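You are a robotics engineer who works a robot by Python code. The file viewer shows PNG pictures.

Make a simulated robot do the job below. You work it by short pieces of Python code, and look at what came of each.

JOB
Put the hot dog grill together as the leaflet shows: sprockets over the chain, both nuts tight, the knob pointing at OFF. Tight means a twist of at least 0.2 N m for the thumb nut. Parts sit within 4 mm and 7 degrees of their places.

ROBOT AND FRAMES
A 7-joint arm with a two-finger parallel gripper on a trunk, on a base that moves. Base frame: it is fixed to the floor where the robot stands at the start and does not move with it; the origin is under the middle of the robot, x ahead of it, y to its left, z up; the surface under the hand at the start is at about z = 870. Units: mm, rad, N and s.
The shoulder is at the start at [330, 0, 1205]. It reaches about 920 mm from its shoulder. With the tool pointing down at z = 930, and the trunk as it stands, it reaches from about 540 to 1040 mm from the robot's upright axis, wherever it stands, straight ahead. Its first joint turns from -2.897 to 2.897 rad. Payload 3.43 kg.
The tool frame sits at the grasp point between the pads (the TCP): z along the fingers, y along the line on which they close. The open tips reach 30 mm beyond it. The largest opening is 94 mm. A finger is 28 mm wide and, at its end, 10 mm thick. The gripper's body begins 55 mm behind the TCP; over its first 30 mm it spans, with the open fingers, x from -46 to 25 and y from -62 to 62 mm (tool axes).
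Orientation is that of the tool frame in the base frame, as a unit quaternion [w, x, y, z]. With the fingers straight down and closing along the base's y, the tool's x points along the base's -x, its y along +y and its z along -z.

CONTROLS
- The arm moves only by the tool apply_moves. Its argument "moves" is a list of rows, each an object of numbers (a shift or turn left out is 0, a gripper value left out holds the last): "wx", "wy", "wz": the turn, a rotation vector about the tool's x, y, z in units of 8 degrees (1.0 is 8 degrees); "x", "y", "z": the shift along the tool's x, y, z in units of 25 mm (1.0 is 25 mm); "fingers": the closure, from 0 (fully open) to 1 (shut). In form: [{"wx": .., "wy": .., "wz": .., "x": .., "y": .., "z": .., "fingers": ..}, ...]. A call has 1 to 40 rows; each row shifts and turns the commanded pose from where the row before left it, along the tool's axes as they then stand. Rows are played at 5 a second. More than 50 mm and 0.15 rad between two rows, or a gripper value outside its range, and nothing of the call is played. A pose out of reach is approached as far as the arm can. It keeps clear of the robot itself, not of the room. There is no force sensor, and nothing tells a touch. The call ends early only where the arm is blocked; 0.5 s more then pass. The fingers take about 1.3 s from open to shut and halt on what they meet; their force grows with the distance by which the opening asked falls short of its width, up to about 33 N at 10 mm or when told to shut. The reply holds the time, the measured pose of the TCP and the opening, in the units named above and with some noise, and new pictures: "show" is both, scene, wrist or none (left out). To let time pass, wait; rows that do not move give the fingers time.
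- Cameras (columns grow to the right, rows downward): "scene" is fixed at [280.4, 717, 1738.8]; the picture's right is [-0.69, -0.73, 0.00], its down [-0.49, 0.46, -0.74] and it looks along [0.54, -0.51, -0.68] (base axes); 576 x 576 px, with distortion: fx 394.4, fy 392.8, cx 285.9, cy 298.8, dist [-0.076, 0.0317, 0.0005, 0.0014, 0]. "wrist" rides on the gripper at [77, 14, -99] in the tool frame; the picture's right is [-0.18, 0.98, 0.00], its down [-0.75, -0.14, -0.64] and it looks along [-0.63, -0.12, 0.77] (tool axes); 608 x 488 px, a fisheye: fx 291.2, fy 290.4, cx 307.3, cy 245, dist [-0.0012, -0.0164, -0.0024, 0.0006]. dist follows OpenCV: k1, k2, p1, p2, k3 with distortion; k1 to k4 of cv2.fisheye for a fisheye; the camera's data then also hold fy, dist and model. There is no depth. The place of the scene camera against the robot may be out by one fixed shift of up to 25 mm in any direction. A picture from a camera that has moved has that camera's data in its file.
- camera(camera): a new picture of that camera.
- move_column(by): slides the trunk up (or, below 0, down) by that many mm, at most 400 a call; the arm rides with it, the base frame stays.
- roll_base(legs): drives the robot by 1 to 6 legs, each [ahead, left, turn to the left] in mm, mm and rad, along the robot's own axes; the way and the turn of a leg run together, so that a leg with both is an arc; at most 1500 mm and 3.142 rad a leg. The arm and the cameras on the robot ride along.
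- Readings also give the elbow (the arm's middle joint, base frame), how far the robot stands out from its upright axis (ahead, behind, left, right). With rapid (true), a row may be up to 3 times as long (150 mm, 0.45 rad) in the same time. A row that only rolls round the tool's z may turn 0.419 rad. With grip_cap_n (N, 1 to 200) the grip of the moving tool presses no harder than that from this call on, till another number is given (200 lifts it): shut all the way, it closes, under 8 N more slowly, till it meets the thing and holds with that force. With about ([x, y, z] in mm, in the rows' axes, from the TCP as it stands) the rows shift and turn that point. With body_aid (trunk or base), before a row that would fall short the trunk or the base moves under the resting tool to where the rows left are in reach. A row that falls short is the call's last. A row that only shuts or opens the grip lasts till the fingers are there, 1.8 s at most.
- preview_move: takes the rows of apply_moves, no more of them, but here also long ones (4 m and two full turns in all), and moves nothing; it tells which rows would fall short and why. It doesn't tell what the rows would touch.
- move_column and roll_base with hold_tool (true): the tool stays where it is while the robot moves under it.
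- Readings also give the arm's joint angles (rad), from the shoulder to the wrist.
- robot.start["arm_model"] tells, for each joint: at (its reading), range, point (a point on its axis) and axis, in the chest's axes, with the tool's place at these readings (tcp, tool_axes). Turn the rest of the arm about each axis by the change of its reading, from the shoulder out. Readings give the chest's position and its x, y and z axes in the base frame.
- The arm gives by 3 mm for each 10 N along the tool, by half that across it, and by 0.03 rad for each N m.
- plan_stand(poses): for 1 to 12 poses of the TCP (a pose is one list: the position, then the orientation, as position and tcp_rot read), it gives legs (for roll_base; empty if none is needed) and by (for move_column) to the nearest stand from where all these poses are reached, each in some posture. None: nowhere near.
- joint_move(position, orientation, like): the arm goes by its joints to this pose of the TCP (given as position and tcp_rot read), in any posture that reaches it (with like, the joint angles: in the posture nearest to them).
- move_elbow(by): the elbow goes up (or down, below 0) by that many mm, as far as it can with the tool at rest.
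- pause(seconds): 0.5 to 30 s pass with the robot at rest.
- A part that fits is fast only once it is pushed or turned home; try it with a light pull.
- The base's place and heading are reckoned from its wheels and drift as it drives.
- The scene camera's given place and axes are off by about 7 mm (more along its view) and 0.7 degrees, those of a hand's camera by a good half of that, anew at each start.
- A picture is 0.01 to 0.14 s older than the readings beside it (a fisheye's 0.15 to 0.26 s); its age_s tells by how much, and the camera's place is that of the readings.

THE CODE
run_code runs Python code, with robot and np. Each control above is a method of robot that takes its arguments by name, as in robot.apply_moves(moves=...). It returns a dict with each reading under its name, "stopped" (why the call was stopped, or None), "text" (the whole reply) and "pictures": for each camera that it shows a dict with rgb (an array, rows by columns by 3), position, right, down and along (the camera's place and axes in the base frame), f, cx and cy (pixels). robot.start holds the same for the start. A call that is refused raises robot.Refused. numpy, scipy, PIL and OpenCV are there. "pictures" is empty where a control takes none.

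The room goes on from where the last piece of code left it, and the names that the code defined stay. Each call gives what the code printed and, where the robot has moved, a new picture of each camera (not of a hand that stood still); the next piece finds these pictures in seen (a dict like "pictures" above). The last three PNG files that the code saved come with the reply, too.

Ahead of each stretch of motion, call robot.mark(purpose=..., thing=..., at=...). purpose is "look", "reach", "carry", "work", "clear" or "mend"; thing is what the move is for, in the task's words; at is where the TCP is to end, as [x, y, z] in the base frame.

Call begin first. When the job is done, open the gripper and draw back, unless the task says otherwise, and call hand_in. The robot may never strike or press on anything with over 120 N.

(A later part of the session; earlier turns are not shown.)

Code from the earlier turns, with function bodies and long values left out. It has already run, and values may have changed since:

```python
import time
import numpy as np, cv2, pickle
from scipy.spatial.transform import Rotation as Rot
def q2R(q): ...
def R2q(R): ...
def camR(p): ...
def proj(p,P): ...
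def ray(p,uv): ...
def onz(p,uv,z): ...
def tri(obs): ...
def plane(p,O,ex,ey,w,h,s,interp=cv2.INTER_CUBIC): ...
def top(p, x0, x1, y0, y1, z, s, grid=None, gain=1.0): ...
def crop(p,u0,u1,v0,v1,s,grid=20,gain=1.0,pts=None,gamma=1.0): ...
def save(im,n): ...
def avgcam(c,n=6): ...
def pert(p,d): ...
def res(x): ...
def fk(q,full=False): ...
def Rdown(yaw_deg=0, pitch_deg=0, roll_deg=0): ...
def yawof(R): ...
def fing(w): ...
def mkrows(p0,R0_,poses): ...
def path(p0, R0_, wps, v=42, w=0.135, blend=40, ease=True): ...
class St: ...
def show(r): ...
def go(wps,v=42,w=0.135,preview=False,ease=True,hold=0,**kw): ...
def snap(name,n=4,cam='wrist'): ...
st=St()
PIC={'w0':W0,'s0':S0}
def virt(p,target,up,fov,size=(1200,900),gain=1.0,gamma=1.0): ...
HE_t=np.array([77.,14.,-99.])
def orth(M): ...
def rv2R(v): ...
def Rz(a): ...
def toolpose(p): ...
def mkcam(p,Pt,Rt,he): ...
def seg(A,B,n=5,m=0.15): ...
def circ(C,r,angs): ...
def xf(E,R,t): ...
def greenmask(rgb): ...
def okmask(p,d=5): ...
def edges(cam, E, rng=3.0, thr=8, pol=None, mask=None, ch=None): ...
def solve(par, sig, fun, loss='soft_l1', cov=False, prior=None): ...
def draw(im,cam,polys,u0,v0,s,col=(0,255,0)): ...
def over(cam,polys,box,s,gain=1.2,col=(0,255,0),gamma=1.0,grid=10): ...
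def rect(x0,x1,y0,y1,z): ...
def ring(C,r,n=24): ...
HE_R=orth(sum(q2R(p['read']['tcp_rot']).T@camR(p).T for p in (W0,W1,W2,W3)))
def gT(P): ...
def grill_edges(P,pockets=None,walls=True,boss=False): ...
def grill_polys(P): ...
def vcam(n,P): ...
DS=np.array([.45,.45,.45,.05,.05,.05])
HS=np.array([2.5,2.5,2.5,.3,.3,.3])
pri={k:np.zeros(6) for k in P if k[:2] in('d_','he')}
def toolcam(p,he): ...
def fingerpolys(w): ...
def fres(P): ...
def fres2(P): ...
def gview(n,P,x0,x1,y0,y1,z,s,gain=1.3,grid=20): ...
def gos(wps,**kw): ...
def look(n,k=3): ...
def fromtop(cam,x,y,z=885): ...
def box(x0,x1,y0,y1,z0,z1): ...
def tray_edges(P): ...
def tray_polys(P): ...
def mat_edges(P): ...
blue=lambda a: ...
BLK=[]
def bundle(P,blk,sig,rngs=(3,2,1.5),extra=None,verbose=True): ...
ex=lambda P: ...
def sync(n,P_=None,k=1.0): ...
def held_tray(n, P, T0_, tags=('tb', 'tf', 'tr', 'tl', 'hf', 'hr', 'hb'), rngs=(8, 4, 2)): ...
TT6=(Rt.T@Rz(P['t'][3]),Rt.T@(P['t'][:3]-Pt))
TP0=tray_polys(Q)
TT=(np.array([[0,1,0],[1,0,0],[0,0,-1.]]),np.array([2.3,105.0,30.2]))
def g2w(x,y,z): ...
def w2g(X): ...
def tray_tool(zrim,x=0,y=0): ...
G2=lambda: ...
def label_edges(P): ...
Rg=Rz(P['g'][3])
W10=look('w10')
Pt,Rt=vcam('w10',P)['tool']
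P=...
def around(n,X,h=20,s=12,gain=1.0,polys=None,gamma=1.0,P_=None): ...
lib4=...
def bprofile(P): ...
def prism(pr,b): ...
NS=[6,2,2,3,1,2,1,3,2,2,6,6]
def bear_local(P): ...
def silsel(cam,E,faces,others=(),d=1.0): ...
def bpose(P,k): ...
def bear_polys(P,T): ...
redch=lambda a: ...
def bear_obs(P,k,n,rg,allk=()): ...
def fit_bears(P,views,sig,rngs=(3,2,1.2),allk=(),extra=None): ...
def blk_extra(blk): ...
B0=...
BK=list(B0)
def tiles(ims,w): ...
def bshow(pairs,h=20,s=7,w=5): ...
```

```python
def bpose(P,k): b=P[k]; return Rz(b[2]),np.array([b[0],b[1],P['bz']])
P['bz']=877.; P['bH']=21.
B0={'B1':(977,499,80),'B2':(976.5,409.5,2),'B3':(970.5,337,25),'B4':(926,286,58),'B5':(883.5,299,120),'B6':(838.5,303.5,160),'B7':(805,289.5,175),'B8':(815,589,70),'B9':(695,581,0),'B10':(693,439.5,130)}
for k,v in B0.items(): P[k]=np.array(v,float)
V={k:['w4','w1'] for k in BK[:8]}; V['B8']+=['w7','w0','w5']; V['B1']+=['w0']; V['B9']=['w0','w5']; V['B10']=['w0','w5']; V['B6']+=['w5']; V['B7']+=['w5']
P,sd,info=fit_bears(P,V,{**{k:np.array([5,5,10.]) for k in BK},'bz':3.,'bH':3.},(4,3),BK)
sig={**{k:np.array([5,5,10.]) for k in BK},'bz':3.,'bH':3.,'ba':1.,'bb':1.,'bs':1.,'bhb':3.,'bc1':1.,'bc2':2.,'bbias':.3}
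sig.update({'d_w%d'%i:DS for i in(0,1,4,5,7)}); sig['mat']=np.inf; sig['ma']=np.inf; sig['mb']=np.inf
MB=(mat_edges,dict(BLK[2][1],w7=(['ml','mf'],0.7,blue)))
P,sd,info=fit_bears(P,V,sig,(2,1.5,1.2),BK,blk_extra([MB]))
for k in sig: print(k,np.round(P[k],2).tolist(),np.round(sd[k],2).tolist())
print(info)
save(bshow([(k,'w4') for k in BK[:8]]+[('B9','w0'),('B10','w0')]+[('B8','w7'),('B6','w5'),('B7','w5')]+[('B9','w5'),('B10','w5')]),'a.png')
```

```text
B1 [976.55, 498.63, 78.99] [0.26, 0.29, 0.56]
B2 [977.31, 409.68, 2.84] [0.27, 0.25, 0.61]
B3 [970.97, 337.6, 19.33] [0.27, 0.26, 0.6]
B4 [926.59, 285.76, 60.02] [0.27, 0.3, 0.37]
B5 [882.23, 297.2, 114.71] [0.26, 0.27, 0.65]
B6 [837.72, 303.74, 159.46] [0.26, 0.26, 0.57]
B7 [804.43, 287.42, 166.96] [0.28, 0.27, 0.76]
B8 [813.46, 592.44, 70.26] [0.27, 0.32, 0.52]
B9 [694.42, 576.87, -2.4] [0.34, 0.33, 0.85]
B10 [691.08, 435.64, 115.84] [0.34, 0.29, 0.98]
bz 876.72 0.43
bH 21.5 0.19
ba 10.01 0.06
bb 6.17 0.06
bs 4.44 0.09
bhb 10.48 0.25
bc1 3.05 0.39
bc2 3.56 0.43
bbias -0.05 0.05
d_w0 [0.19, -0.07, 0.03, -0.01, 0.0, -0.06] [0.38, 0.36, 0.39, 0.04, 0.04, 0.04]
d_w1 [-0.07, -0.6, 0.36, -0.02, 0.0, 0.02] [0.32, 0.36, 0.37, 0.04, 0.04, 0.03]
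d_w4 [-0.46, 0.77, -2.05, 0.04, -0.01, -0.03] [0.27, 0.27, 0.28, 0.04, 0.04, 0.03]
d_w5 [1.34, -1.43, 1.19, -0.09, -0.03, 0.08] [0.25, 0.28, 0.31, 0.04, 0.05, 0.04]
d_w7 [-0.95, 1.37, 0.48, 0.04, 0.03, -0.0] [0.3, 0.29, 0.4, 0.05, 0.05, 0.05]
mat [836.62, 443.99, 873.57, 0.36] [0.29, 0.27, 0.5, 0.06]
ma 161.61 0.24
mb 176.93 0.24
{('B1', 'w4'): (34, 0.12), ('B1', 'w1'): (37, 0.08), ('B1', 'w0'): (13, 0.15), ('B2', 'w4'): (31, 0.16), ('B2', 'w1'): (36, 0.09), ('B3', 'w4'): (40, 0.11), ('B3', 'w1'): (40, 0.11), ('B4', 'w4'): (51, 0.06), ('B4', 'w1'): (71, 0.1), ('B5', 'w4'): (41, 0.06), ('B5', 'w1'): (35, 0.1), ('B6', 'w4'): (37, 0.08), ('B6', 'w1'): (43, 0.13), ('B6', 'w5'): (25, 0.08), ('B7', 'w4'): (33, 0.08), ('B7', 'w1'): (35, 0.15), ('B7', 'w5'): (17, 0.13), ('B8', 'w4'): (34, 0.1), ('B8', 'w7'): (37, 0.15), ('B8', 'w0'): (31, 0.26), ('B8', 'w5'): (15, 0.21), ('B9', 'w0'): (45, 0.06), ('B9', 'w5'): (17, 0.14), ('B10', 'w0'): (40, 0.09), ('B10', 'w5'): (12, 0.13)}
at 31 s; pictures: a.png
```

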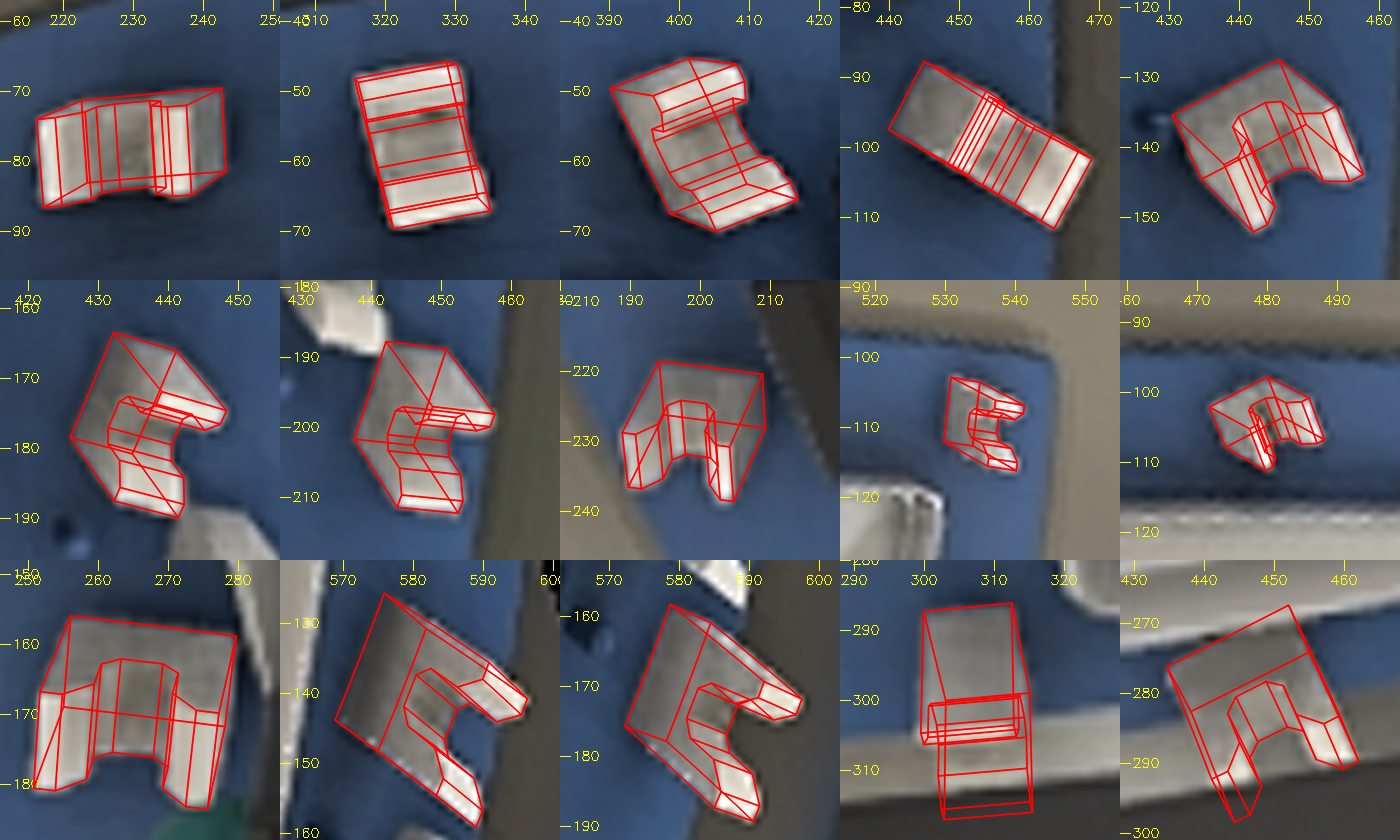

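```python
_mk=mkcam
def vcam(n,P):
    p=PIC[n]; Pt,Rt=p['tp']; d=P.get('d_'+n,np.zeros(6))
    Pt=Pt+d[:3]; Rt=rv2R(d[3:])@Rt
    so=P.get('so%d'%p['stand'])
    if so is not None:
        c=np.array([900,0,0.]); Pt=Rz(so[2])@(Pt-c)+c+[so[0],so[1],0]; Rt=Rz(so[2])@Rt
    q=mkcam(p,Pt,Rt,P['he'])
    if 'K' in P: K=P['K']; q['f']+=K[0]; q['fy']+=K[1]; q['cx']+=K[2]; q['cy']+=K[3]; q['dist']=q['dist']+np.array([K[4]/100,0,0,0])
    return q
def blk_extra(blk,more=None):
    def mk(P,rg):
        obs=[]
        for f,vs in blk:
            E,tag=f(P)
            for n,(tg,sg,ch) in vs.items():
                m,nn,ok=edges(vcam(n,P),E,rg,5,mask=PIC[n]['mask'] if not(f is grill_edges and n in('w0','w1')) else None,ch=ch); ok&=np.isin(tag,tg); obs.append((f,n,m[ok],nn[ok],ok,sg))
        def fun(P):
            Es={f:f(P)[0] for f,_ in blk}; cams={n:vcam(n,P) for n in set(o[1] for o in obs)}
            return np.concatenate([((proj(cams[n],Es[f][ok,:3])-m)*nn).sum(1)/sg for f,n,m,nn,ok,sg in obs]+([more(P)] if more else []))
        return fun
    return mk
LB=(label_edges,{'w2':(['lr','lb','ll','lf'],0.6,None),'w3':(['lr','lb','ll','lf'],0.6,None),'w8':(['ll','lf'],0.6,None),'w9':(['ll','lf'],0.6,None),'w10':(['ll','lf'],0.6,None)})
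sig={**{k:np.array([5,5,10.]) for k in BK},'bz':3.,'bH':3.,'ba':1.,'bb':1.,'bbias':.3}
sig.update({'d_w%d'%i:DS*[1,1,1,1.3,1.3,1.3] for i in(0,1,2,3,4,5,7,8,9,10)}); sig.update({k:np.inf for k in ['mat','ma','mb','g','pitch','hy','pa','pb','ww','wl','sx','lx0','lx1','ly0','ly1','lz','fp','wo']}); sig['he']=HS; sig['so0']=np.array([4,4,.4])
t0=time.time()
Q=dict(P); Q['K']=np.zeros(5); pri['K']=np.zeros(5); s2=dict(sig); s2['K']=np.array([2,2,2,2,1.])
Q,sd,info=fit_bears(Q,V,s2,(1.5,),BK,blk_extra([MB,BLK[0],LB],ex)); print(time.time()-t0)
for k in s2:
    if k[0]!='B' and k!='fp': print(k,np.round(Q[k],2).tolist(),np.round(sd[k],2).tolist() if k[:2]!='d_' else '')
```

```text
14.741230964660645
bz 876.87 1.06
bH 21.49 0.15
ba 9.99 0.05
bb 6.15 0.06
bbias -0.05 0.04
d_w0 [0.05, 0.04, -0.12, -0.03, 0.02, 0.01] 
d_w1 [-0.32, -0.16, -0.1, 0.05, 0.0, -0.03] 
d_w2 [-0.21, -0.01, -0.04, 0.03, 0.1, 0.02] 
d_w3 [-0.13, 0.03, 0.37, -0.07, 0.11, 0.01] 
d_w4 [-0.33, 0.59, -1.79, 0.06, -0.02, -0.05] 
d_w5 [1.38, -1.35, 1.31, -0.15, -0.03, 0.09] 
d_w7 [-0.78, 1.24, 0.41, 0.06, 0.04, -0.01] 
d_w8 [-0.13, -0.01, 0.05, -0.01, 0.01, -0.01] 
d_w9 [0.65, -0.02, -0.3, 0.01, -0.02, 0.02] 
d_w10 [-0.14, -0.29, 0.22, -0.01, 0.0, -0.01] 
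mat [836.97, 444.15, 873.83, 0.34] [0.4, 0.33, 1.1, 0.08]
ma 161.14 0.31
mb 176.57 0.3
g [922.17, -518.82, 983.88, 17.1] [0.31, 0.35, 0.98, 0.05]
pitch 39.94 0.06
hy 143.95 0.2
pa 10.34 0.04
pb 6.39 0.04
ww 15.87 0.05
wl 124.56 0.2
sx 107.77 0.18
lx0 -181.38 0.49
lx1 -124.71 0.37
ly0 -104.98 0.33
ly1 25.35 0.18
lz -39.83 0.44
wo [94.09, 33.71] [0.29, 0.29]
he [-0.06, 1.31, 4.68, 0.3, -0.56, -0.1] [0.49, 0.22, 0.91, 0.07, 0.1, 0.06]
so0 [4.01, 3.25, 0.22] [0.83, 0.86, 0.08]
K [0.17, 0.42, 0.15, 0.33, -0.13] [0.38, 0.5, 0.39, 0.45, 0.09]
at 31 s; pictures: none, as the robot has not moved
```

```python
s2=dict(sig); s2.update({'d_w%d'%i:np.array([1.5,1.5,1.5,.2,.2,.2]) for i in(0,1,2,3,4,5,7,8,9,10)})
Q,sd,info=fit_bears(P,V,s2,(1.5,),BK,blk_extra([MB,BLK[0],LB],ex))
print(Q['he'],Q['bz'],Q['mat'],Q['g'])
for i in (1,2,3,4,5,7,8,9,10):
    n='w%d'%i; p=PIC[n]; t=p['read']; P1,R1=fk(np.array(t['joint angles'])); CA=orth(np.array(t['chest axes']).T)
    P1=CA@P1+t['chest position']; R1=CA@orth(R1); R2=q2R(t['tcp_rot']); R3=orth(camR(p).T)@HE_R.T; Pm,Rm=p['tp']
    rv=lambda R:np.degrees(Rot.from_matrix(R@Rm.T).as_rotvec())
    print(n,'vis',Q['d_'+n],'sd',sd['d_'+n][:3]); print('    fk',P1-Pm,rv(R1),'rd',np.array(t['position'])-Pm,rv(R2),'cam',p['position']-R3@HE_t-Pm,rv(R3))
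```

```text
[-0.59  1.55  4.68  0.34 -0.4  -0.01] 877.6549746738474 [836.95 444.24 874.34   0.24] [ 921.96 -519.18  983.57   17.12]
w1 vis [-0.58  0.54  0.    0.03 -0.03 -0.04] sd [0.97 0.88 0.67]
    fk [-0.6  -0.41  0.15] [-0.07  0.05 -0.01] rd [ 1.17 -0.61  0.21] [-0.02 -0.04 -0.03] cam [-0.56  1.22 -0.37] [ 0.09 -0.    0.04]
w2 vis [-0.28 -0.17 -0.12 -0.01  0.15  0.11] sd [0.73 0.74 0.84]
    fk [ 0.05 -0.58  0.05] [-0.01 -0.01 -0.03] rd [-0.24  0.29  0.39] [ 0.07 -0.01  0.09] cam [ 0.08  0.2  -0.37] [-0.05  0.02 -0.05]
w3 vis [ 0.05  0.04  0.24 -0.17  0.2   0.1 ] sd [0.94 0.84 0.84]
    fk [0.44 0.11 0.05] [ 0.03 -0.01 -0.04] rd [-0.18 -0.49 -1.  ] [-0.07  0.04 -0.02] cam [-0.2   0.35  0.91] [ 0.03 -0.03  0.07]
w4 vis [-0.26  0.55 -1.88  0.05  0.09 -0.1 ] sd [0.79 0.74 0.74]
    fk [0.54 0.44 0.17] [-0.03  0.02 -0.01] rd [-1.25  0.49  0.04] [ 0.02 -0.03 -0.02] cam [ 0.68 -0.95 -0.19] [0.01 0.01 0.02]
w5 vis [ 1.98 -1.59  2.08 -0.16 -0.02  0.06] sd [0.8  0.83 0.84]
    fk [1.   0.41 0.77] [ 0.01 -0.08  0.  ] rd [-0.57  0.31  0.07] [-0.06  0.05  0.08] cam [-0.45 -0.53 -0.8 ] [ 0.05  0.02 -0.08]
w7 vis [-1.23  1.59 -0.8   0.09  0.05 -0.06] sd [0.9  0.87 1.07]
    fk [ 0.2   0.37 -0.4 ] [-0.12 -0.02  0.01] rd [-0.06  0.05  0.58] [ 0.08 -0.    0.  ] cam [-0.17 -0.34 -0.14] [ 0.04  0.02 -0.01]
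w8 vis [-0.11 -0.24  0.13 -0.04  0.01 -0.03] sd [0.89 0.85 1.37]
    fk [-0.03 -0.23  0.17] [-0.    0.05  0.  ] rd [ 0.71 -0.86 -0.12] [ 0.04 -0.02  0.02] cam [-0.66  1.02  0.  ] [-0.04 -0.03 -0.02]
w9 vis [ 0.67 -0.17 -0.23  0.02 -0.    0.07] sd [0.9  0.87 1.3 ]
    fk [-0.08 -0.87  0.5 ] [-0.03 -0.01 -0.04] rd [-0.12  0.05 -0.87] [-0.06  0.04  0.1 ] cam [0.17 0.97 0.25] [ 0.09 -0.03 -0.06]
w10 vis [-0.16 -0.47  0.33 -0.02 -0.   -0.04] sd [0.91 0.88 1.28]
    fk [-0.18 -0.15  0.2 ] [ 0.09  0.04 -0.09] rd [ 0.27 -0.17 -0.09] [-0.08 -0.02  0.05] cam [-0.    0.32 -0.09] [-0.01 -0.02  0.04]
at 31 s; pictures: none, as the robot has not moved
```

```python
pn=robot.camera(camera='wrist')['pictures']['wrist']; print(pn['position'],W10['position'],pn['age_s'],W10['age_s'])
def shift(a,b,box):
    u0,u1,v0,v1=box; A=cv2.cvtColor(a,cv2.COLOR_RGB2GRAY).astype(np.float32)[v0:v1,u0:u1]; B=cv2.cvtColor(b,cv2.COLOR_RGB2GRAY).astype(np.float32)[v0:v1,u0:u1]
    cc,Wm=cv2.findTransformECC(A,B,np.eye(2,3,dtype=np.float32),cv2.MOTION_TRANSLATION,(3,50,1e-5),None,3); return Wm[:,2].round(2),round(cc,4)
print(shift(W10['rgb'],pn['rgb'],(160,250,140,230)),shift(W10['rgb'],pn['rgb'],(20,110,240,310)),np.abs(pn['rgb'].astype(float)-W10['rgb']).mean())
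print(shift(seen['wrist']['rgb'],pn['rgb'],(160,250,140,230)),seen['wrist']['position'])
# residuals of view w5 with the plain readings
Q=dict(P); Q['d_w5']=np.zeros(6); Q['d_w4']=np.zeros(6); Q['d_w7']=np.zeros(6)
save(tiles([around(n,list(P[k][:2])+[885],22,7,1.0,bear_polys(P,bpose(P,k))+[xf(rect(-P['ma'],P['ma'],-P['mb'],P['mb'],0),Rz(P['mat'][3]),P['mat'][:3])],P_=Q) for k,n in [('B8','w5'),('B8','w6'),('B8','w7'),('B8','w4'),('B6','w5'),('B9','w5'),('B10','w5'),('B5','w4')]],4),'a.png')
```

```text
[ 812.  -474.4 1089.6] [ 812.  -474.4 1089.6] 0.201 0.201
(array([0., 0.], dtype=float32), 1.0) (array([ 0.01, -0.  ], dtype=float32), 0.9999) 3.961641905737705
(array([0., 0.], dtype=float32), 1.0) [ 812.  -474.4 1089.6]
at 31 s; pictures: a.png
```

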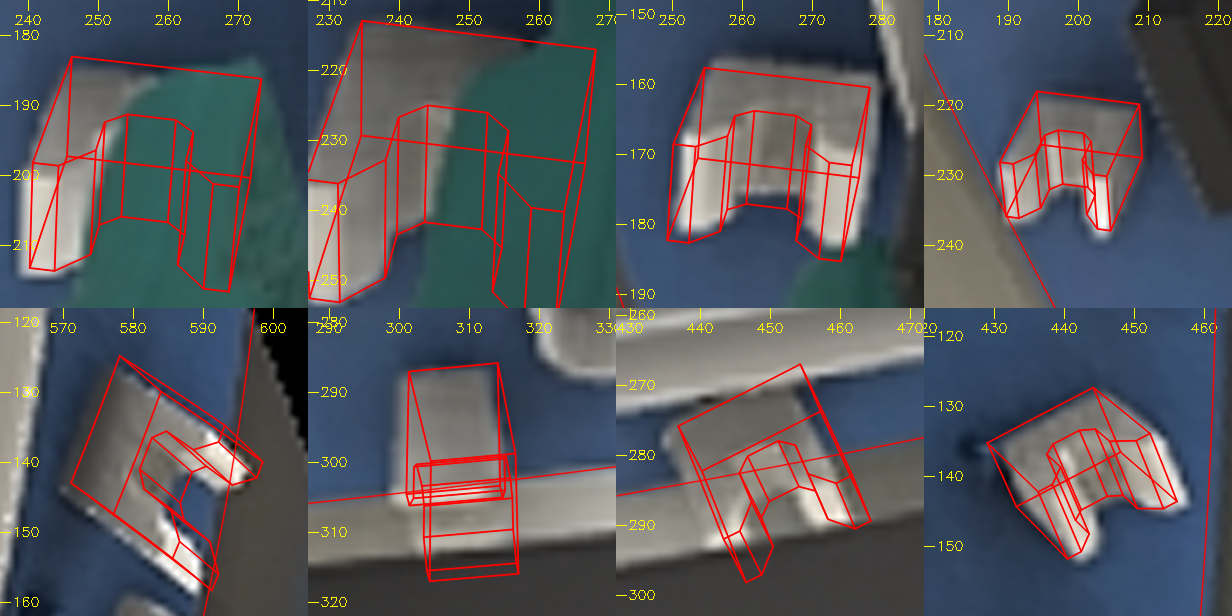

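```python
robot.mark(purpose='clear',thing='drip tray',at=(st.p+[0,0,75]).round().tolist())
go([(st.p,st.R,fing(24))])
gos([(st.p+[0,0,35],st.R,None,20),(st.p+[10,20,85],st.R,None)],v=32,hold=2)
W11=look('w11')
c=vcam('w11',P); Q=dict(P); Q['t']=np.r_[g2w(0,0,-22.7),P['g'][3]]
save(over(c,grill_polys(P)+tray_polys(Q),(150,600,0,330),3.2,1.0),'a.png')
```

```text
t 32.1 pos [ 822.4 -551.   989.8] err [-0.65  0.28 -0.26] roterr(deg) [0.0, 0.22, 0.04] grip 23.7 q [1.813, 1.536, -1.539, 1.107, -1.613, 1.581, -2.576] elbow [552.4, -358.9, 1191.6] chest [607.0, 11.1, 1204.4]  
t 33.6 pos [ 830.9 -529.9 1075.2] err [-2.15  1.38  0.14] roterr(deg) [-0.13, 0.03, 0.04] grip 23.7 q [1.813, 1.655, -1.475, 1.162, -1.529, 1.688, -2.513] elbow [553.9, -356.0, 1239.7] chest [607.0, 11.0, 1204.4]  
w11 tool [ 832.34 -530.44 1075.08] off [-0.71  0.84  0.02] rot off [-0.1   0.02  0.02]
at 34 s; pictures: scene, wrist, a.png
```

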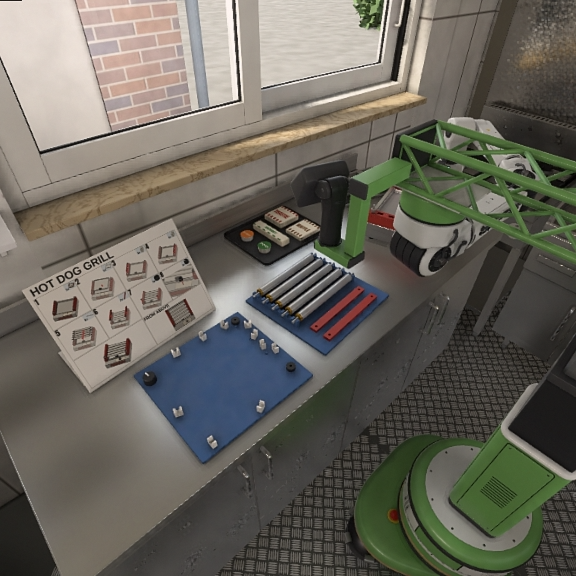

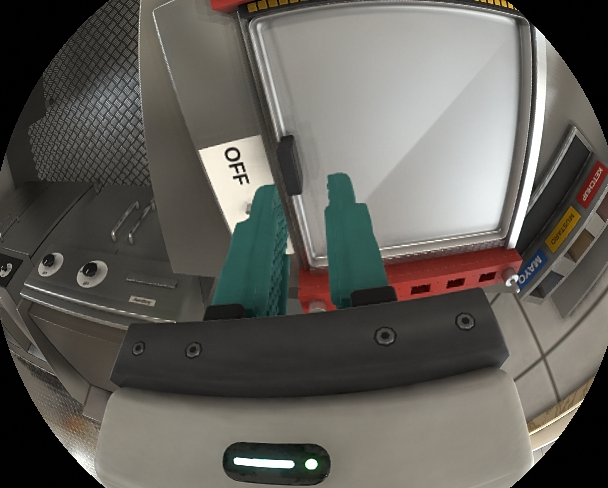

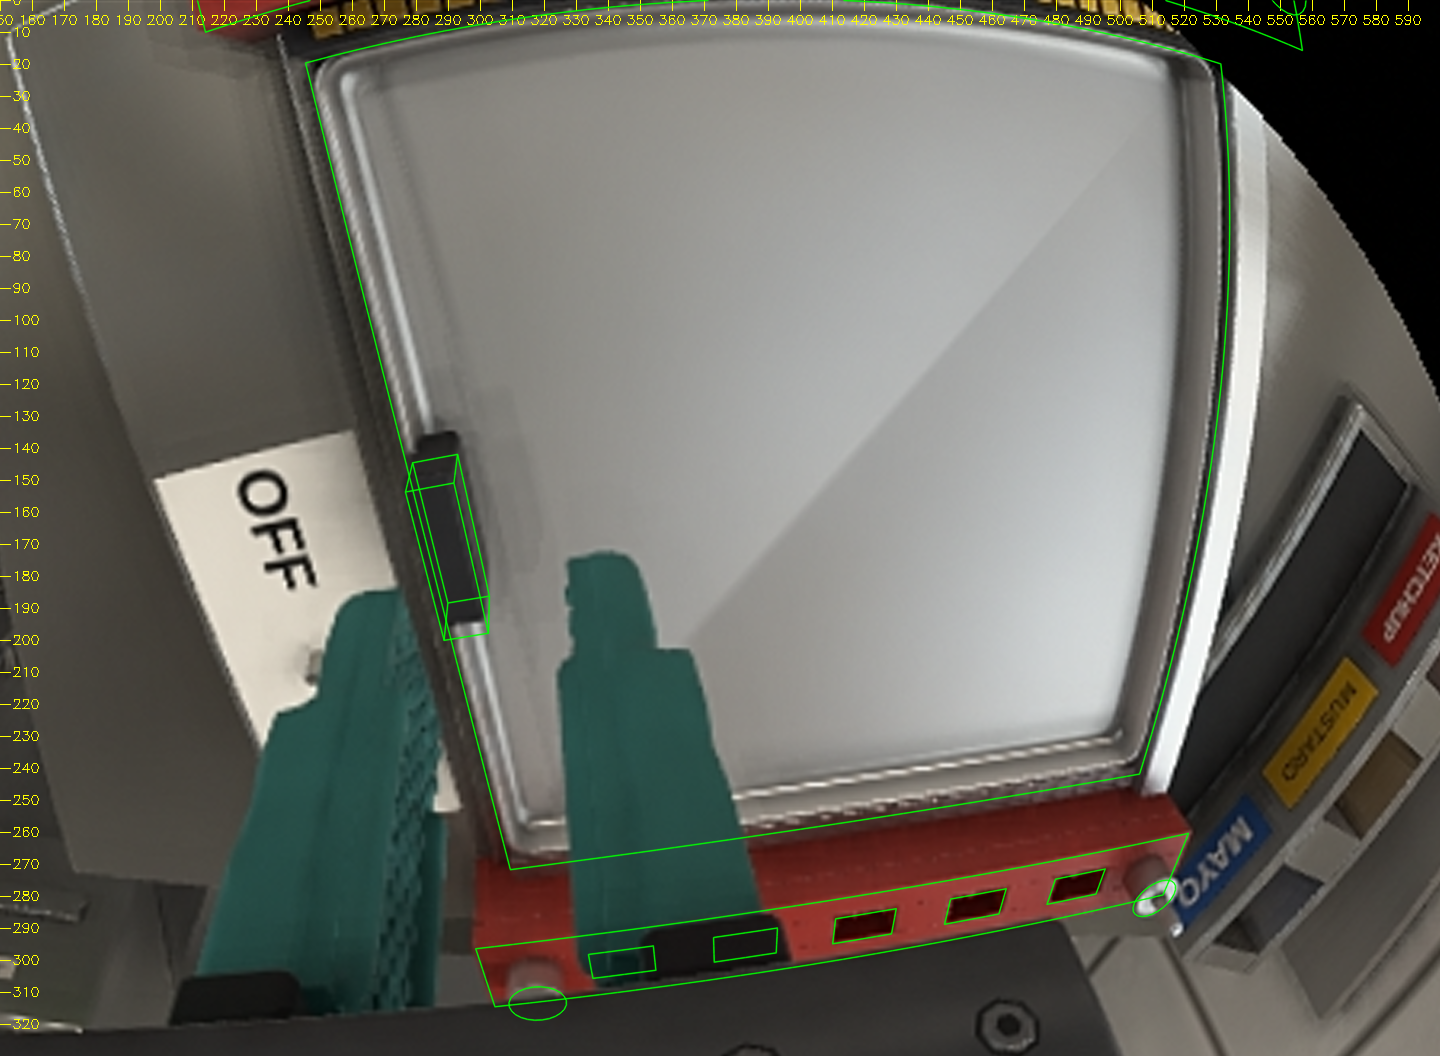

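```python
GB11=(grill_edges,{'w11':(['R3','R4','R5','wRi','wRo'],0.5,None)}); LB11=(label_edges,{'w11':(['ll','lf','lb'],0.5,None)})
P,sd=bundle(P,[GB11,LB11],{'d_w11':DS},(2,1.5)); print(P['d_w11'])
Q=dict(P); Q['t']=np.r_[g2w(0,0,-26),P['g'][3]]
Q,sd=bundle(Q,[(tray_edges,{'w11':(['tb','tf','tl','tr','hf','hr','hb'],0.5,None)})],{'t':np.inf},(3,2,1.5)); print(w2g(Q['t'][:3]),Q['t'][3],sd)
save(np.hstack([gview('w11',P,-125,125,-130,130,-26,3.0,1.0),gview('w2',P,-100,-20,120,170,0,9.375,1.6,10)]),'a.png')
```

```text
grill_edges w11 53 med 0.25 {'wRi': 0.4}
label_edges w11 27 med 0.18 {'lb': 0.5}
[ 0.39 -0.52 -0.47 -0.   -0.04 -0.11]
tray_edges w11 53 med 0.18 {'hf': 1.4, 'tl': -0.9}
[  0.66   0.97 -26.99] 17.24734619788471 {'t': array([0.1 , 0.22, 0.2 , 0.06])}
at 34 s; pictures: a.png
```

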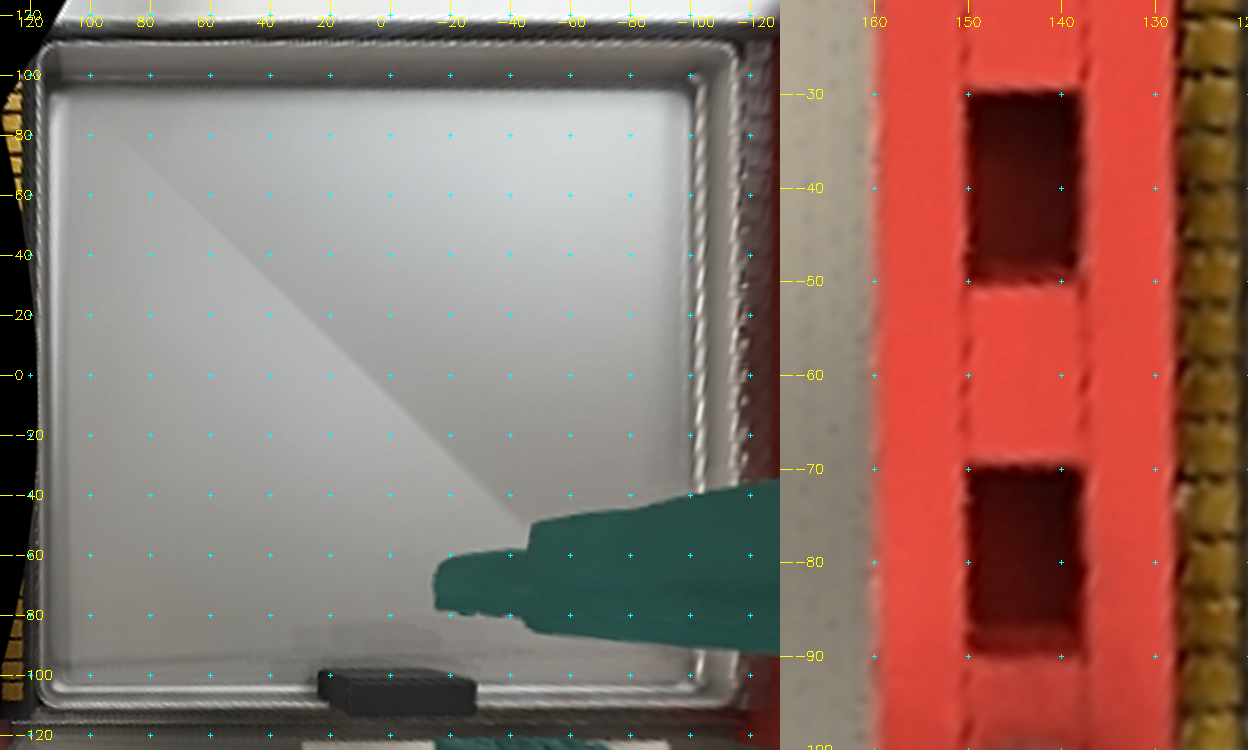

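```python
def pickyaw(az,lo=-253,hi=-73):
    y=(az-lo)%180+lo; return y
BZ_GRIP=lambda:P['bz']+P['bH']-9+30
def to_bearing(k,yaw=None,w=24,off=0.,via=None,hz=26):
    b=P[k]; yaw=pickyaw(b[2]) if yaw is None else yaw; R=Rdown(yaw); tgt=np.array([b[0],b[1],BZ_GRIP()])-off*R[:,0]
    robot.mark(purpose='reach',thing='bearing',at=tgt.round().tolist())
    y0=yawof(st.R); y0=(y0+300)%360-300
    wps=[]
    for X,f in (via or [([900,-250,1070],0.2),([905,30,1050],0.45)]): wps.append((X,Rdown(y0+(yaw-y0)*f),fing(w)))
    d=np.array(wps[-1][0])-tgt; d[2]=0; d/=np.linalg.norm(d)
    wps+=[(tgt+d*25+[0,0,hz+35],R,fing(w)),(tgt+[0,0,hz+10],R,fing(w),25),(tgt+[0,0,hz],R,fing(w),12)]
    return gos(wps,hold=1)
def meas_bearing(k,n,matt=('mr','mb','ml','mf'),others=()):
    # pose of bearing k from view n alone; the mat edges and the other bearings steady the view's height
    global P
    sig={k:np.array([3,3,4.]),'d_'+n:DS}
    Vv={k:[n]}; Vv.update({j:[n] for j in others})
    P,sd,info=fit_bears(P,Vv,sig,(4,2.5,1.5,1.2),[j for j in BK if j not in DONE],None)
    Pt,Rt=vcam(n,P)['tool']; Rb,tb=bpose(P,k)
    rel=Rt.T@(tb-Pt); print(k,P[k],'d',P['d_'+n],'base in tool',rel,'yaw diff',round((P[k][2]-yawof(Rt)+90)%180-90,2),info)
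    return rel
DONE=[]
to_bearing('B8')
look('b8a'); meas_bearing('B8','b8a')
save(around('b8a',list(P['B8'][:2])+[885],50,7,1.0,bear_polys(P,bpose(P,'B8'))),'a.png')
```

```text
t 40.3 pos [813.5 590.8 942.3] err [ 0.04 -1.64 -2.92] roterr(deg) [-0.09, -0.07, -0.05] grip 23.7 q [-0.665, 1.529, -1.679, 1.005, -1.55, 1.457, 0.449] elbow [871.8, 272.1, 1185.4] chest [607.1, 11.4, 1204.3]  
b8a tool [814.34 591.89 942.81] off [ 0.88 -0.55 -2.41] rot off [-0.01 -0.1  -0.03]
B8 [815.65 589.29  69.86] d [ 0.03  0.03  0.07 -0.   -0.01  0.  ] base in tool [-2.08  1.97 66.16] yaw diff -0.37 {('B8', 'b8a'): (31, 0.18)}
at 40 s; pictures: scene, wrist, a.png
```

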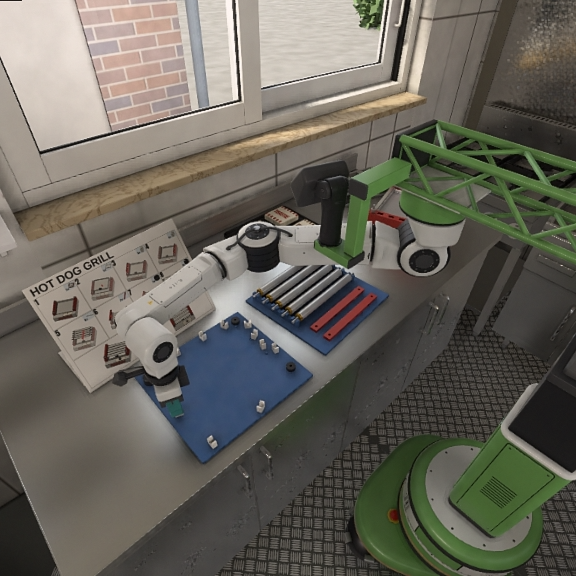

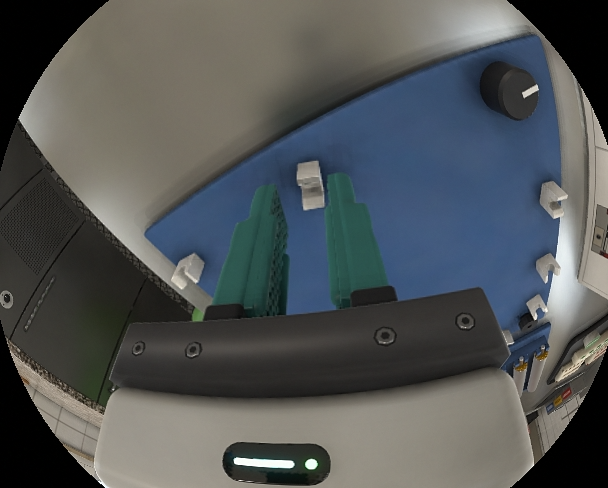

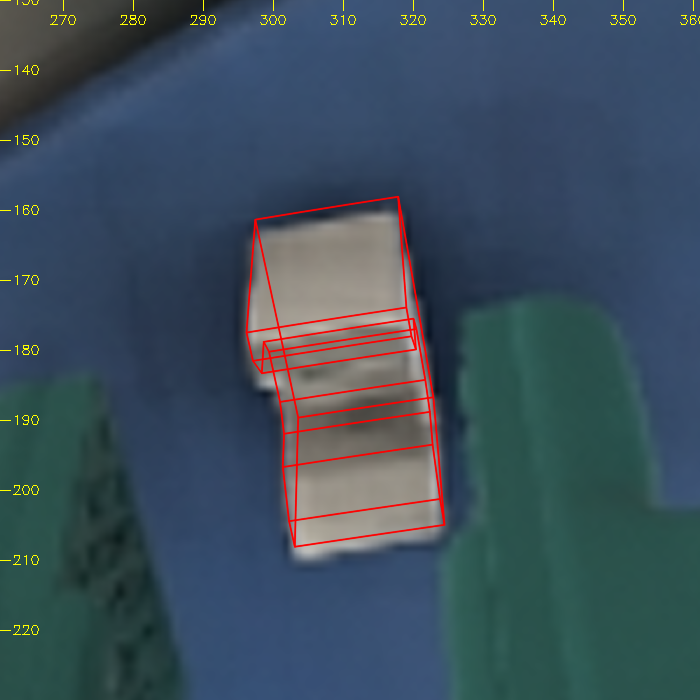

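```python
m,nn,ok=bear_obs(P,'B8','b8a',3,BK)
c=vcam('b8a',P); E0,faces=bear_local(P); E=xf(E0,*bpose(P,'B8')); sel,ins=silsel(c,E,[xf(f,*bpose(P,'B8')) for f in faces])
print(sel.sum(),ok.sum(),np.round(((proj(c,E[ok,:3])-m)*nn).sum(1),1))
a=crop(PIC['b8a'],280,340,150,220,9,10,1.0,pts=m); b=crop(PIC['b8a'],280,340,150,220,9,10,1.0,pts=proj(c,E[sel,:3]))
save(np.hstack([a,b]),'a.png')
save(over(c,[l for k in BK for l in bear_polys(P,bpose(P,k))]+[xf(rect(-P['ma'],P['ma'],-P['mb'],P['mb'],0),Rz(P['mat'][3]),P['mat'][:3])],(130,600,20,350),3.2,1.1,(255,0,0)),'b.png')
```

```text
41 41 [-0.3 -0.1 -0.4 -0.3  0.2  0.1 -1.9 -1.7 -1.9 -1.8  0.1  0.4  0.6  1.   1.6 -0.1  0.  -0.  -0.  -0.   0.1  0.1  0.2 -0.1 -0.2 -0.3 -0.2  0.   0.3  0.3  0.1  1.7  1.8
  1.5  1.8 -0.1 -0.2 -0.2 -0.4 -0.2 -0.3]
at 40 s; pictures: a.png, b.png
```

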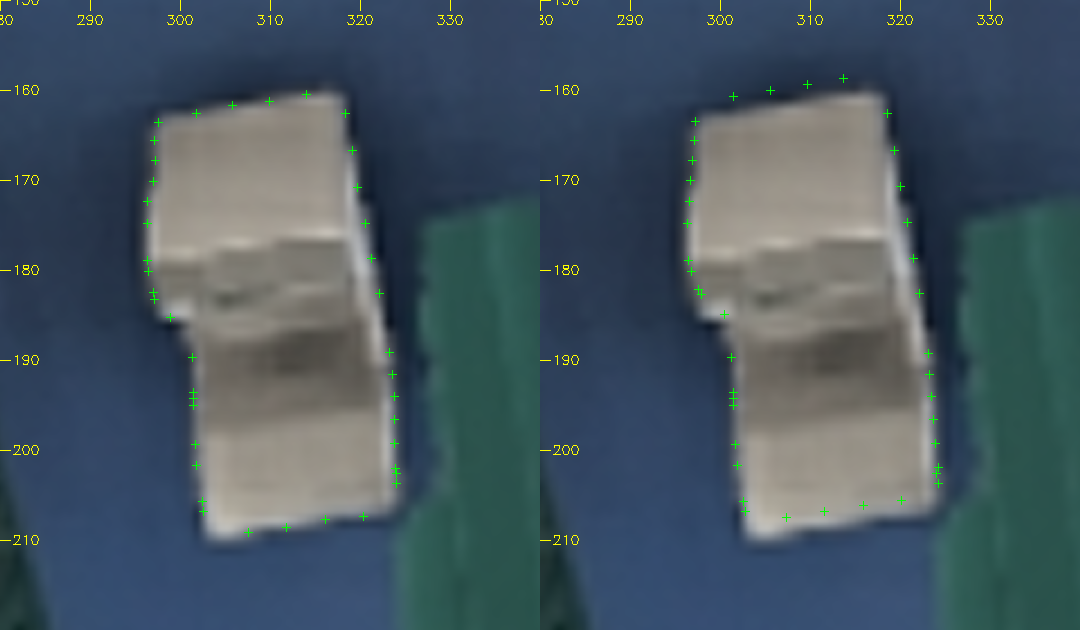

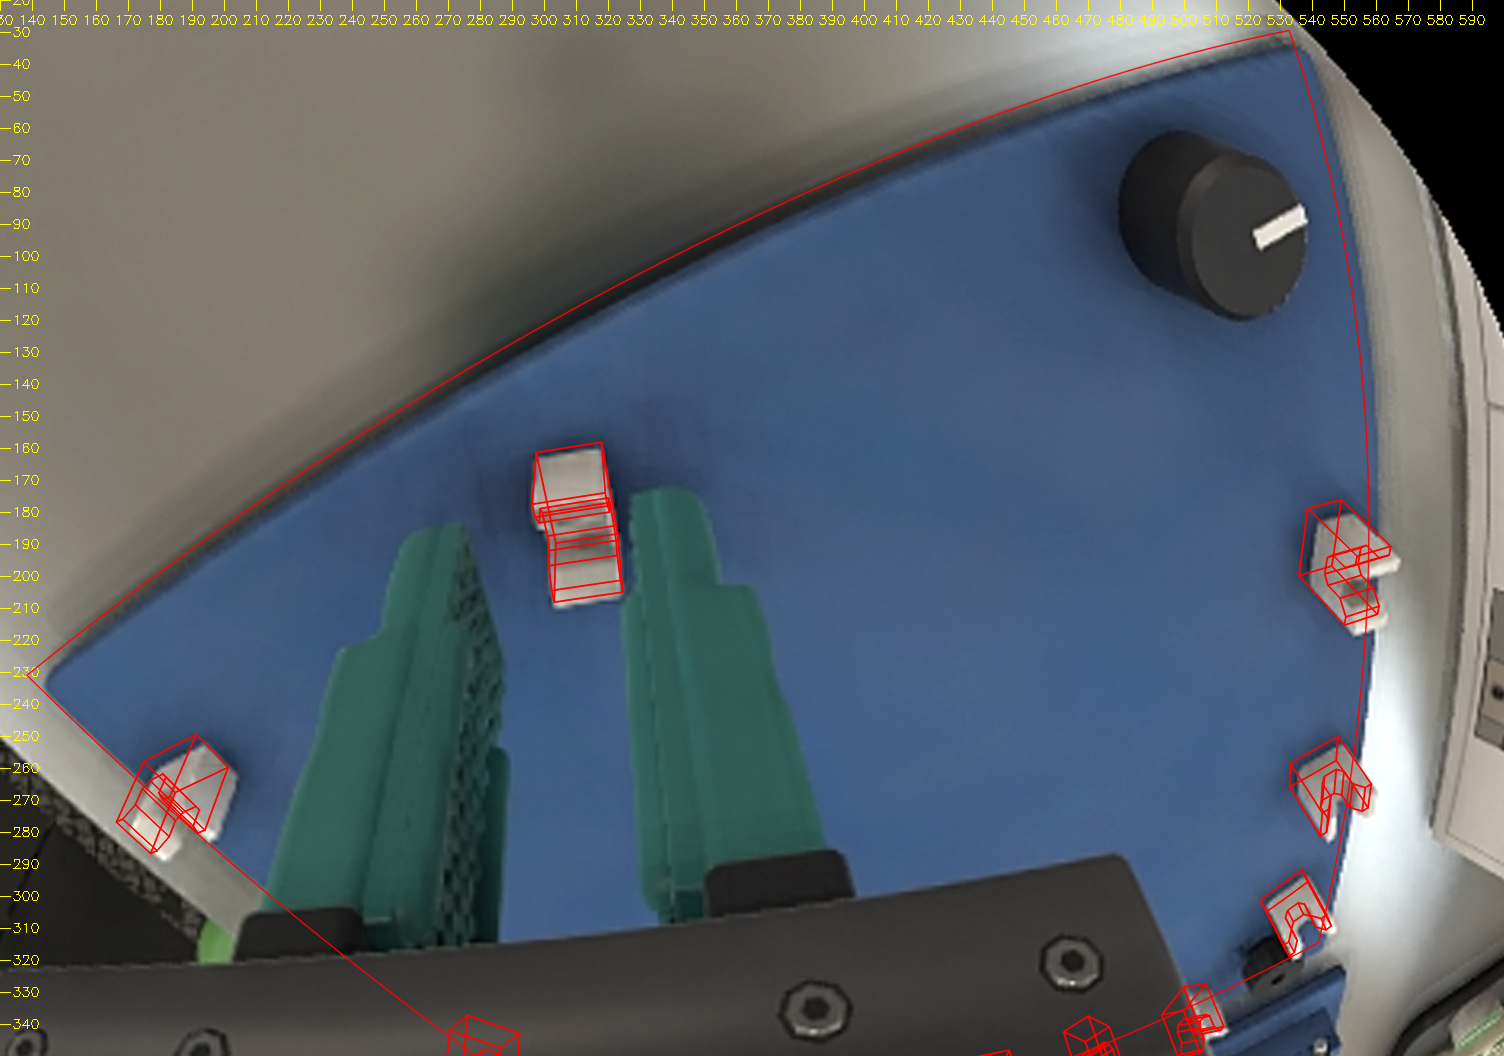

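```python
P['B8']=np.array([813.46,592.44,70.26]); P['d_b8a']=np.array([-2.0,4.0,0,0,0,0.])
Q,sd,info=fit_bears(P,{k:['b8a'] for k in('B8','B9','B1','B2','B3')},{'d_b8a':np.array([9,9,9,1,1,1.])},(4,3,2,1.5),BK,blk_extra([(mat_edges,{'b8a':(['ml','mb','mf'],1.0,blue)})]))
print(Q['d_b8a'],sd,info); P['d_b8a']=Q['d_b8a']
V2={k:list(v) for k,v in V.items()}
for k in('B8','B9','B1','B2','B3'): V2[k].append('b8a')
MB=(mat_edges,dict(BLK[2][1],w7=(['ml','mf'],0.7,blue),b8a=(['ml','mb','mf'],0.7,blue)))
GB=(grill_edges,dict(BLK[0][1],w11=(['R3','R4','R5','wRi','wRo'],0.5,None))); LB[1]['w11']=(['ll','lf','lb'],0.6,None)
s2=dict(sig); s2['d_w11']=DS; s2['d_b8a']=DS
for n in ('w1','w2','w3','w4','w5','w7','w8'): s2['d_'+n]=np.array([1.5,1.5,1.5,.2,.2,.3])
Q,sd,info=fit_bears(P,V2,s2,(2,1.5),BK,blk_extra([MB,GB,LB],ex))
for k in s2:
    if k!='fp': print(k,np.round(Q[k],2).tolist(),np.round(sd[k],2).tolist() if k[:2]!='d_' and k[0]!='B' else '')
print(fres2(Q))
```

```text
[-2.27  3.07 -2.25 -0.22  0.05  0.05] {'d_b8a': array([0.09, 0.09, 0.16, 0.06, 0.06, 0.02])} {('B8', 'b8a'): (39, 0.16), ('B9', 'b8a'): (18, 0.19), ('B1', 'b8a'): (23, 0.38), ('B2', 'b8a'): (35, 0.21), ('B3', 'b8a'): (44, 0.19)}
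B1 [977.06, 496.63, 78.63] 
B2 [977.62, 408.76, 2.63] 
B3 [971.04, 337.46, 18.83] 
B4 [926.91, 286.23, 59.82] 
B5 [883.07, 297.74, 114.49] 
B6 [838.98, 304.3, 159.43] 
B7 [805.91, 288.22, 166.55] 
B8 [815.83, 590.27, 70.13] 
B9 [697.68, 575.31, -1.99] 
B10 [693.81, 435.3, 114.84] 
bz 880.12 0.99
bH 21.45 0.12
ba 9.81 0.04
bb 6.01 0.04
bbias 0.02 0.03
d_w0 [0.07, 0.05, -0.14, -0.02, 0.04, 0.01] 
d_w1 [0.41, 1.15, -0.22, -0.02, 0.02, -0.02] 
d_w2 [0.05, 0.27, 0.38, 0.1, 0.23, 0.16] 
d_w3 [-0.39, 0.92, 0.66, -0.13, 0.12, 0.16] 
d_w4 [-0.13, -0.11, -1.66, 0.01, 0.03, -0.05] 
d_w5 [2.51, -2.95, 2.82, -0.16, -0.08, 0.11] 
d_w7 [-0.59, 0.12, -0.42, 0.13, -0.03, 0.04] 
d_w8 [-0.3, 0.07, 0.09, -0.02, 0.01, -0.02] 
d_w9 [0.47, 0.01, -0.23, 0.01, -0.01, 0.02] 
d_w10 [-0.32, -0.26, 0.3, -0.01, 0.01, 0.0] 
mat [838.22, 443.31, 876.62, 0.12] [0.45, 0.49, 1.0, 0.06]
ma 160.33 0.27
mb 175.51 0.27
g [922.02, -518.17, 984.76, 17.08] [0.4, 0.57, 1.05, 0.06]
pitch 39.97 0.06
hy 143.94 0.23
pa 10.36 0.04
pb 6.39 0.04
ww 15.89 0.05
wl 124.59 0.22
sx 107.83 0.19
lx0 -181.33 0.52
lx1 -124.95 0.35
ly0 -105.05 0.34
ly1 25.2 0.18
lz -39.61 0.43
wo [94.19, 33.61] [0.31, 0.31]
he [0.12, 1.7, 4.17, 0.33, -0.53, 0.09] [0.48, 0.18, 0.91, 0.04, 0.05, 0.06]
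so0 [5.78, 4.09, 0.2] [0.9, 0.97, 0.08]
d_w11 [-0.08, 0.01, -0.14, 0.0, 0.01, -0.03] 
d_b8a [-0.19, 0.33, 0.07, -0.07, -0.01, 0.0] 
[-0.33  0.06  0.48  0.32  0.41 -0.22 -0.34 -0.23  0.07 -0.73 -0.13 -0.38  0.24  0.83  0.02  0.41  0.11  0.21  0.05  0.25 -0.05 -0.43  0.1  -0.16  0.15 -0.62  0.91  0.72
 -0.29 -0.07 -0.58 -0.27  0.11  1.14 -0.6  -0.27 -0.32 -0.12  0.14  0.63 -0.63]
at 40 s; pictures: none, as the robot has not moved
```

```python
P=Q
save(tiles([around('b8a',list(P[k][:2])+[890],22,10,1.2,pl) for pl_ in (0,1) for k in('B1','B2','B9') for pl in [bear_polys(P,bpose(P,k)) if pl_ else None]],3),'a.png')
```

```text
at 40 s; pictures: a.png
```

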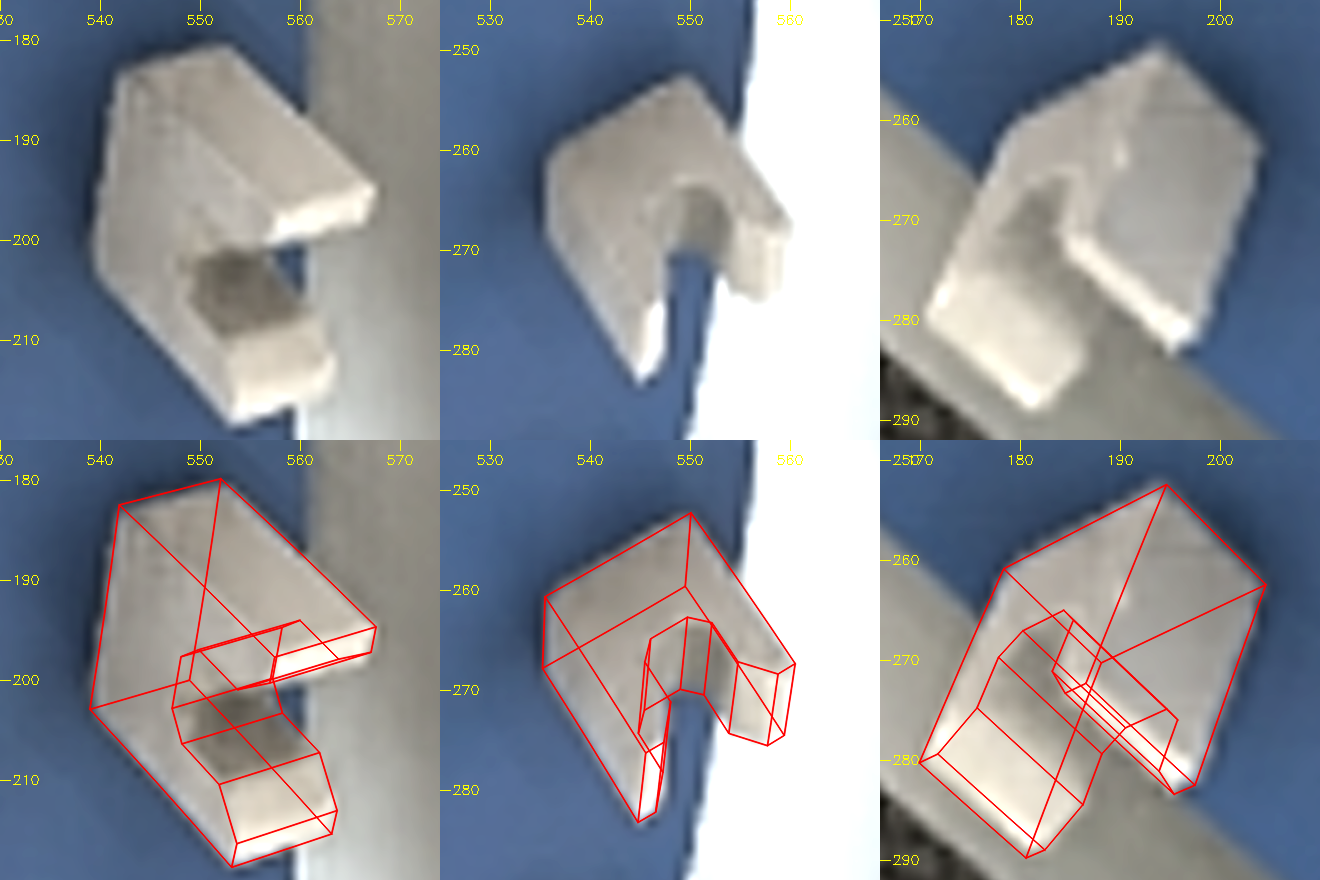

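```python
def grasp_bearing(k,n,off=0.,yaw=None):
    Pt,Rt=vcam(n,P)['tool']; b=P[k]
    y=yawof(Rt); dy=(b[2]-y+90)%180-90
    Rw=Rdown(y+dy); dR=Rw@Rt.T
    tgt=np.array([b[0],b[1],BZ_GRIP()])-off*Rw[:,0]
    d=tgt-Pt; print('move',d,'dyaw',round(dy,2))
    Rn=Rz(dy)@st.R
    p0=st.p.copy()
    gos([(p0+[d[0],d[1],d[2]*0.45],Rn,None),(p0+d,Rn,None,7)],v=10,ease=False)
    r=go([(st.p,st.R,1.0)]); return r
def held_edges(P,h):
    # h: x, z of the bearing's foot centre in the tool frame, y, pitch, yaw
    R=rv2R([0,h[3],h[4]])@np.diag([1.,-1,-1]); return R,np.array([h[0],h[2],h[1]])
grasp_bearing('B8','b8a')
look('b8b')
c=vcam('b8b',P); save(np.hstack([around(c,list(P['B8'][:2])+[888],45,7,1.0,pl) for pl in (None,bear_polys(P,bpose(P,'B8')))]),'a.png')
```

```text
move [  1.68  -1.95 -20.31] dyaw -0.1
t 41.3 pos [816.1 588.8 922.8] err [ 0.96 -1.69 -2.1 ] roterr(deg) [-0.03, -0.16, 0.05] grip 23.7 q [-0.661, 1.503, -1.693, 1.004, -1.564, 1.431, 0.443] elbow [875.4, 266.9, 1173.2] chest [607.1, 11.4, 1204.3]  
t 42.3 pos [815.8 588.7 922.6] err [ 0.66 -1.79 -2.3 ] roterr(deg) [-0.09, -0.07, 0.05] grip 11.2 q [-0.66, 1.503, -1.693, 1.004, -1.564, 1.431, 0.443] elbow [877.1, 268.0, 1175.7] chest [607.1, 11.4, 1204.3]  
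b8b tool [816.36 589.56 923.58] off [ 1.22 -0.93 -1.32] rot off [-0.06 -0.08  0.09]
at 42 s; pictures: scene, wrist, a.png
```

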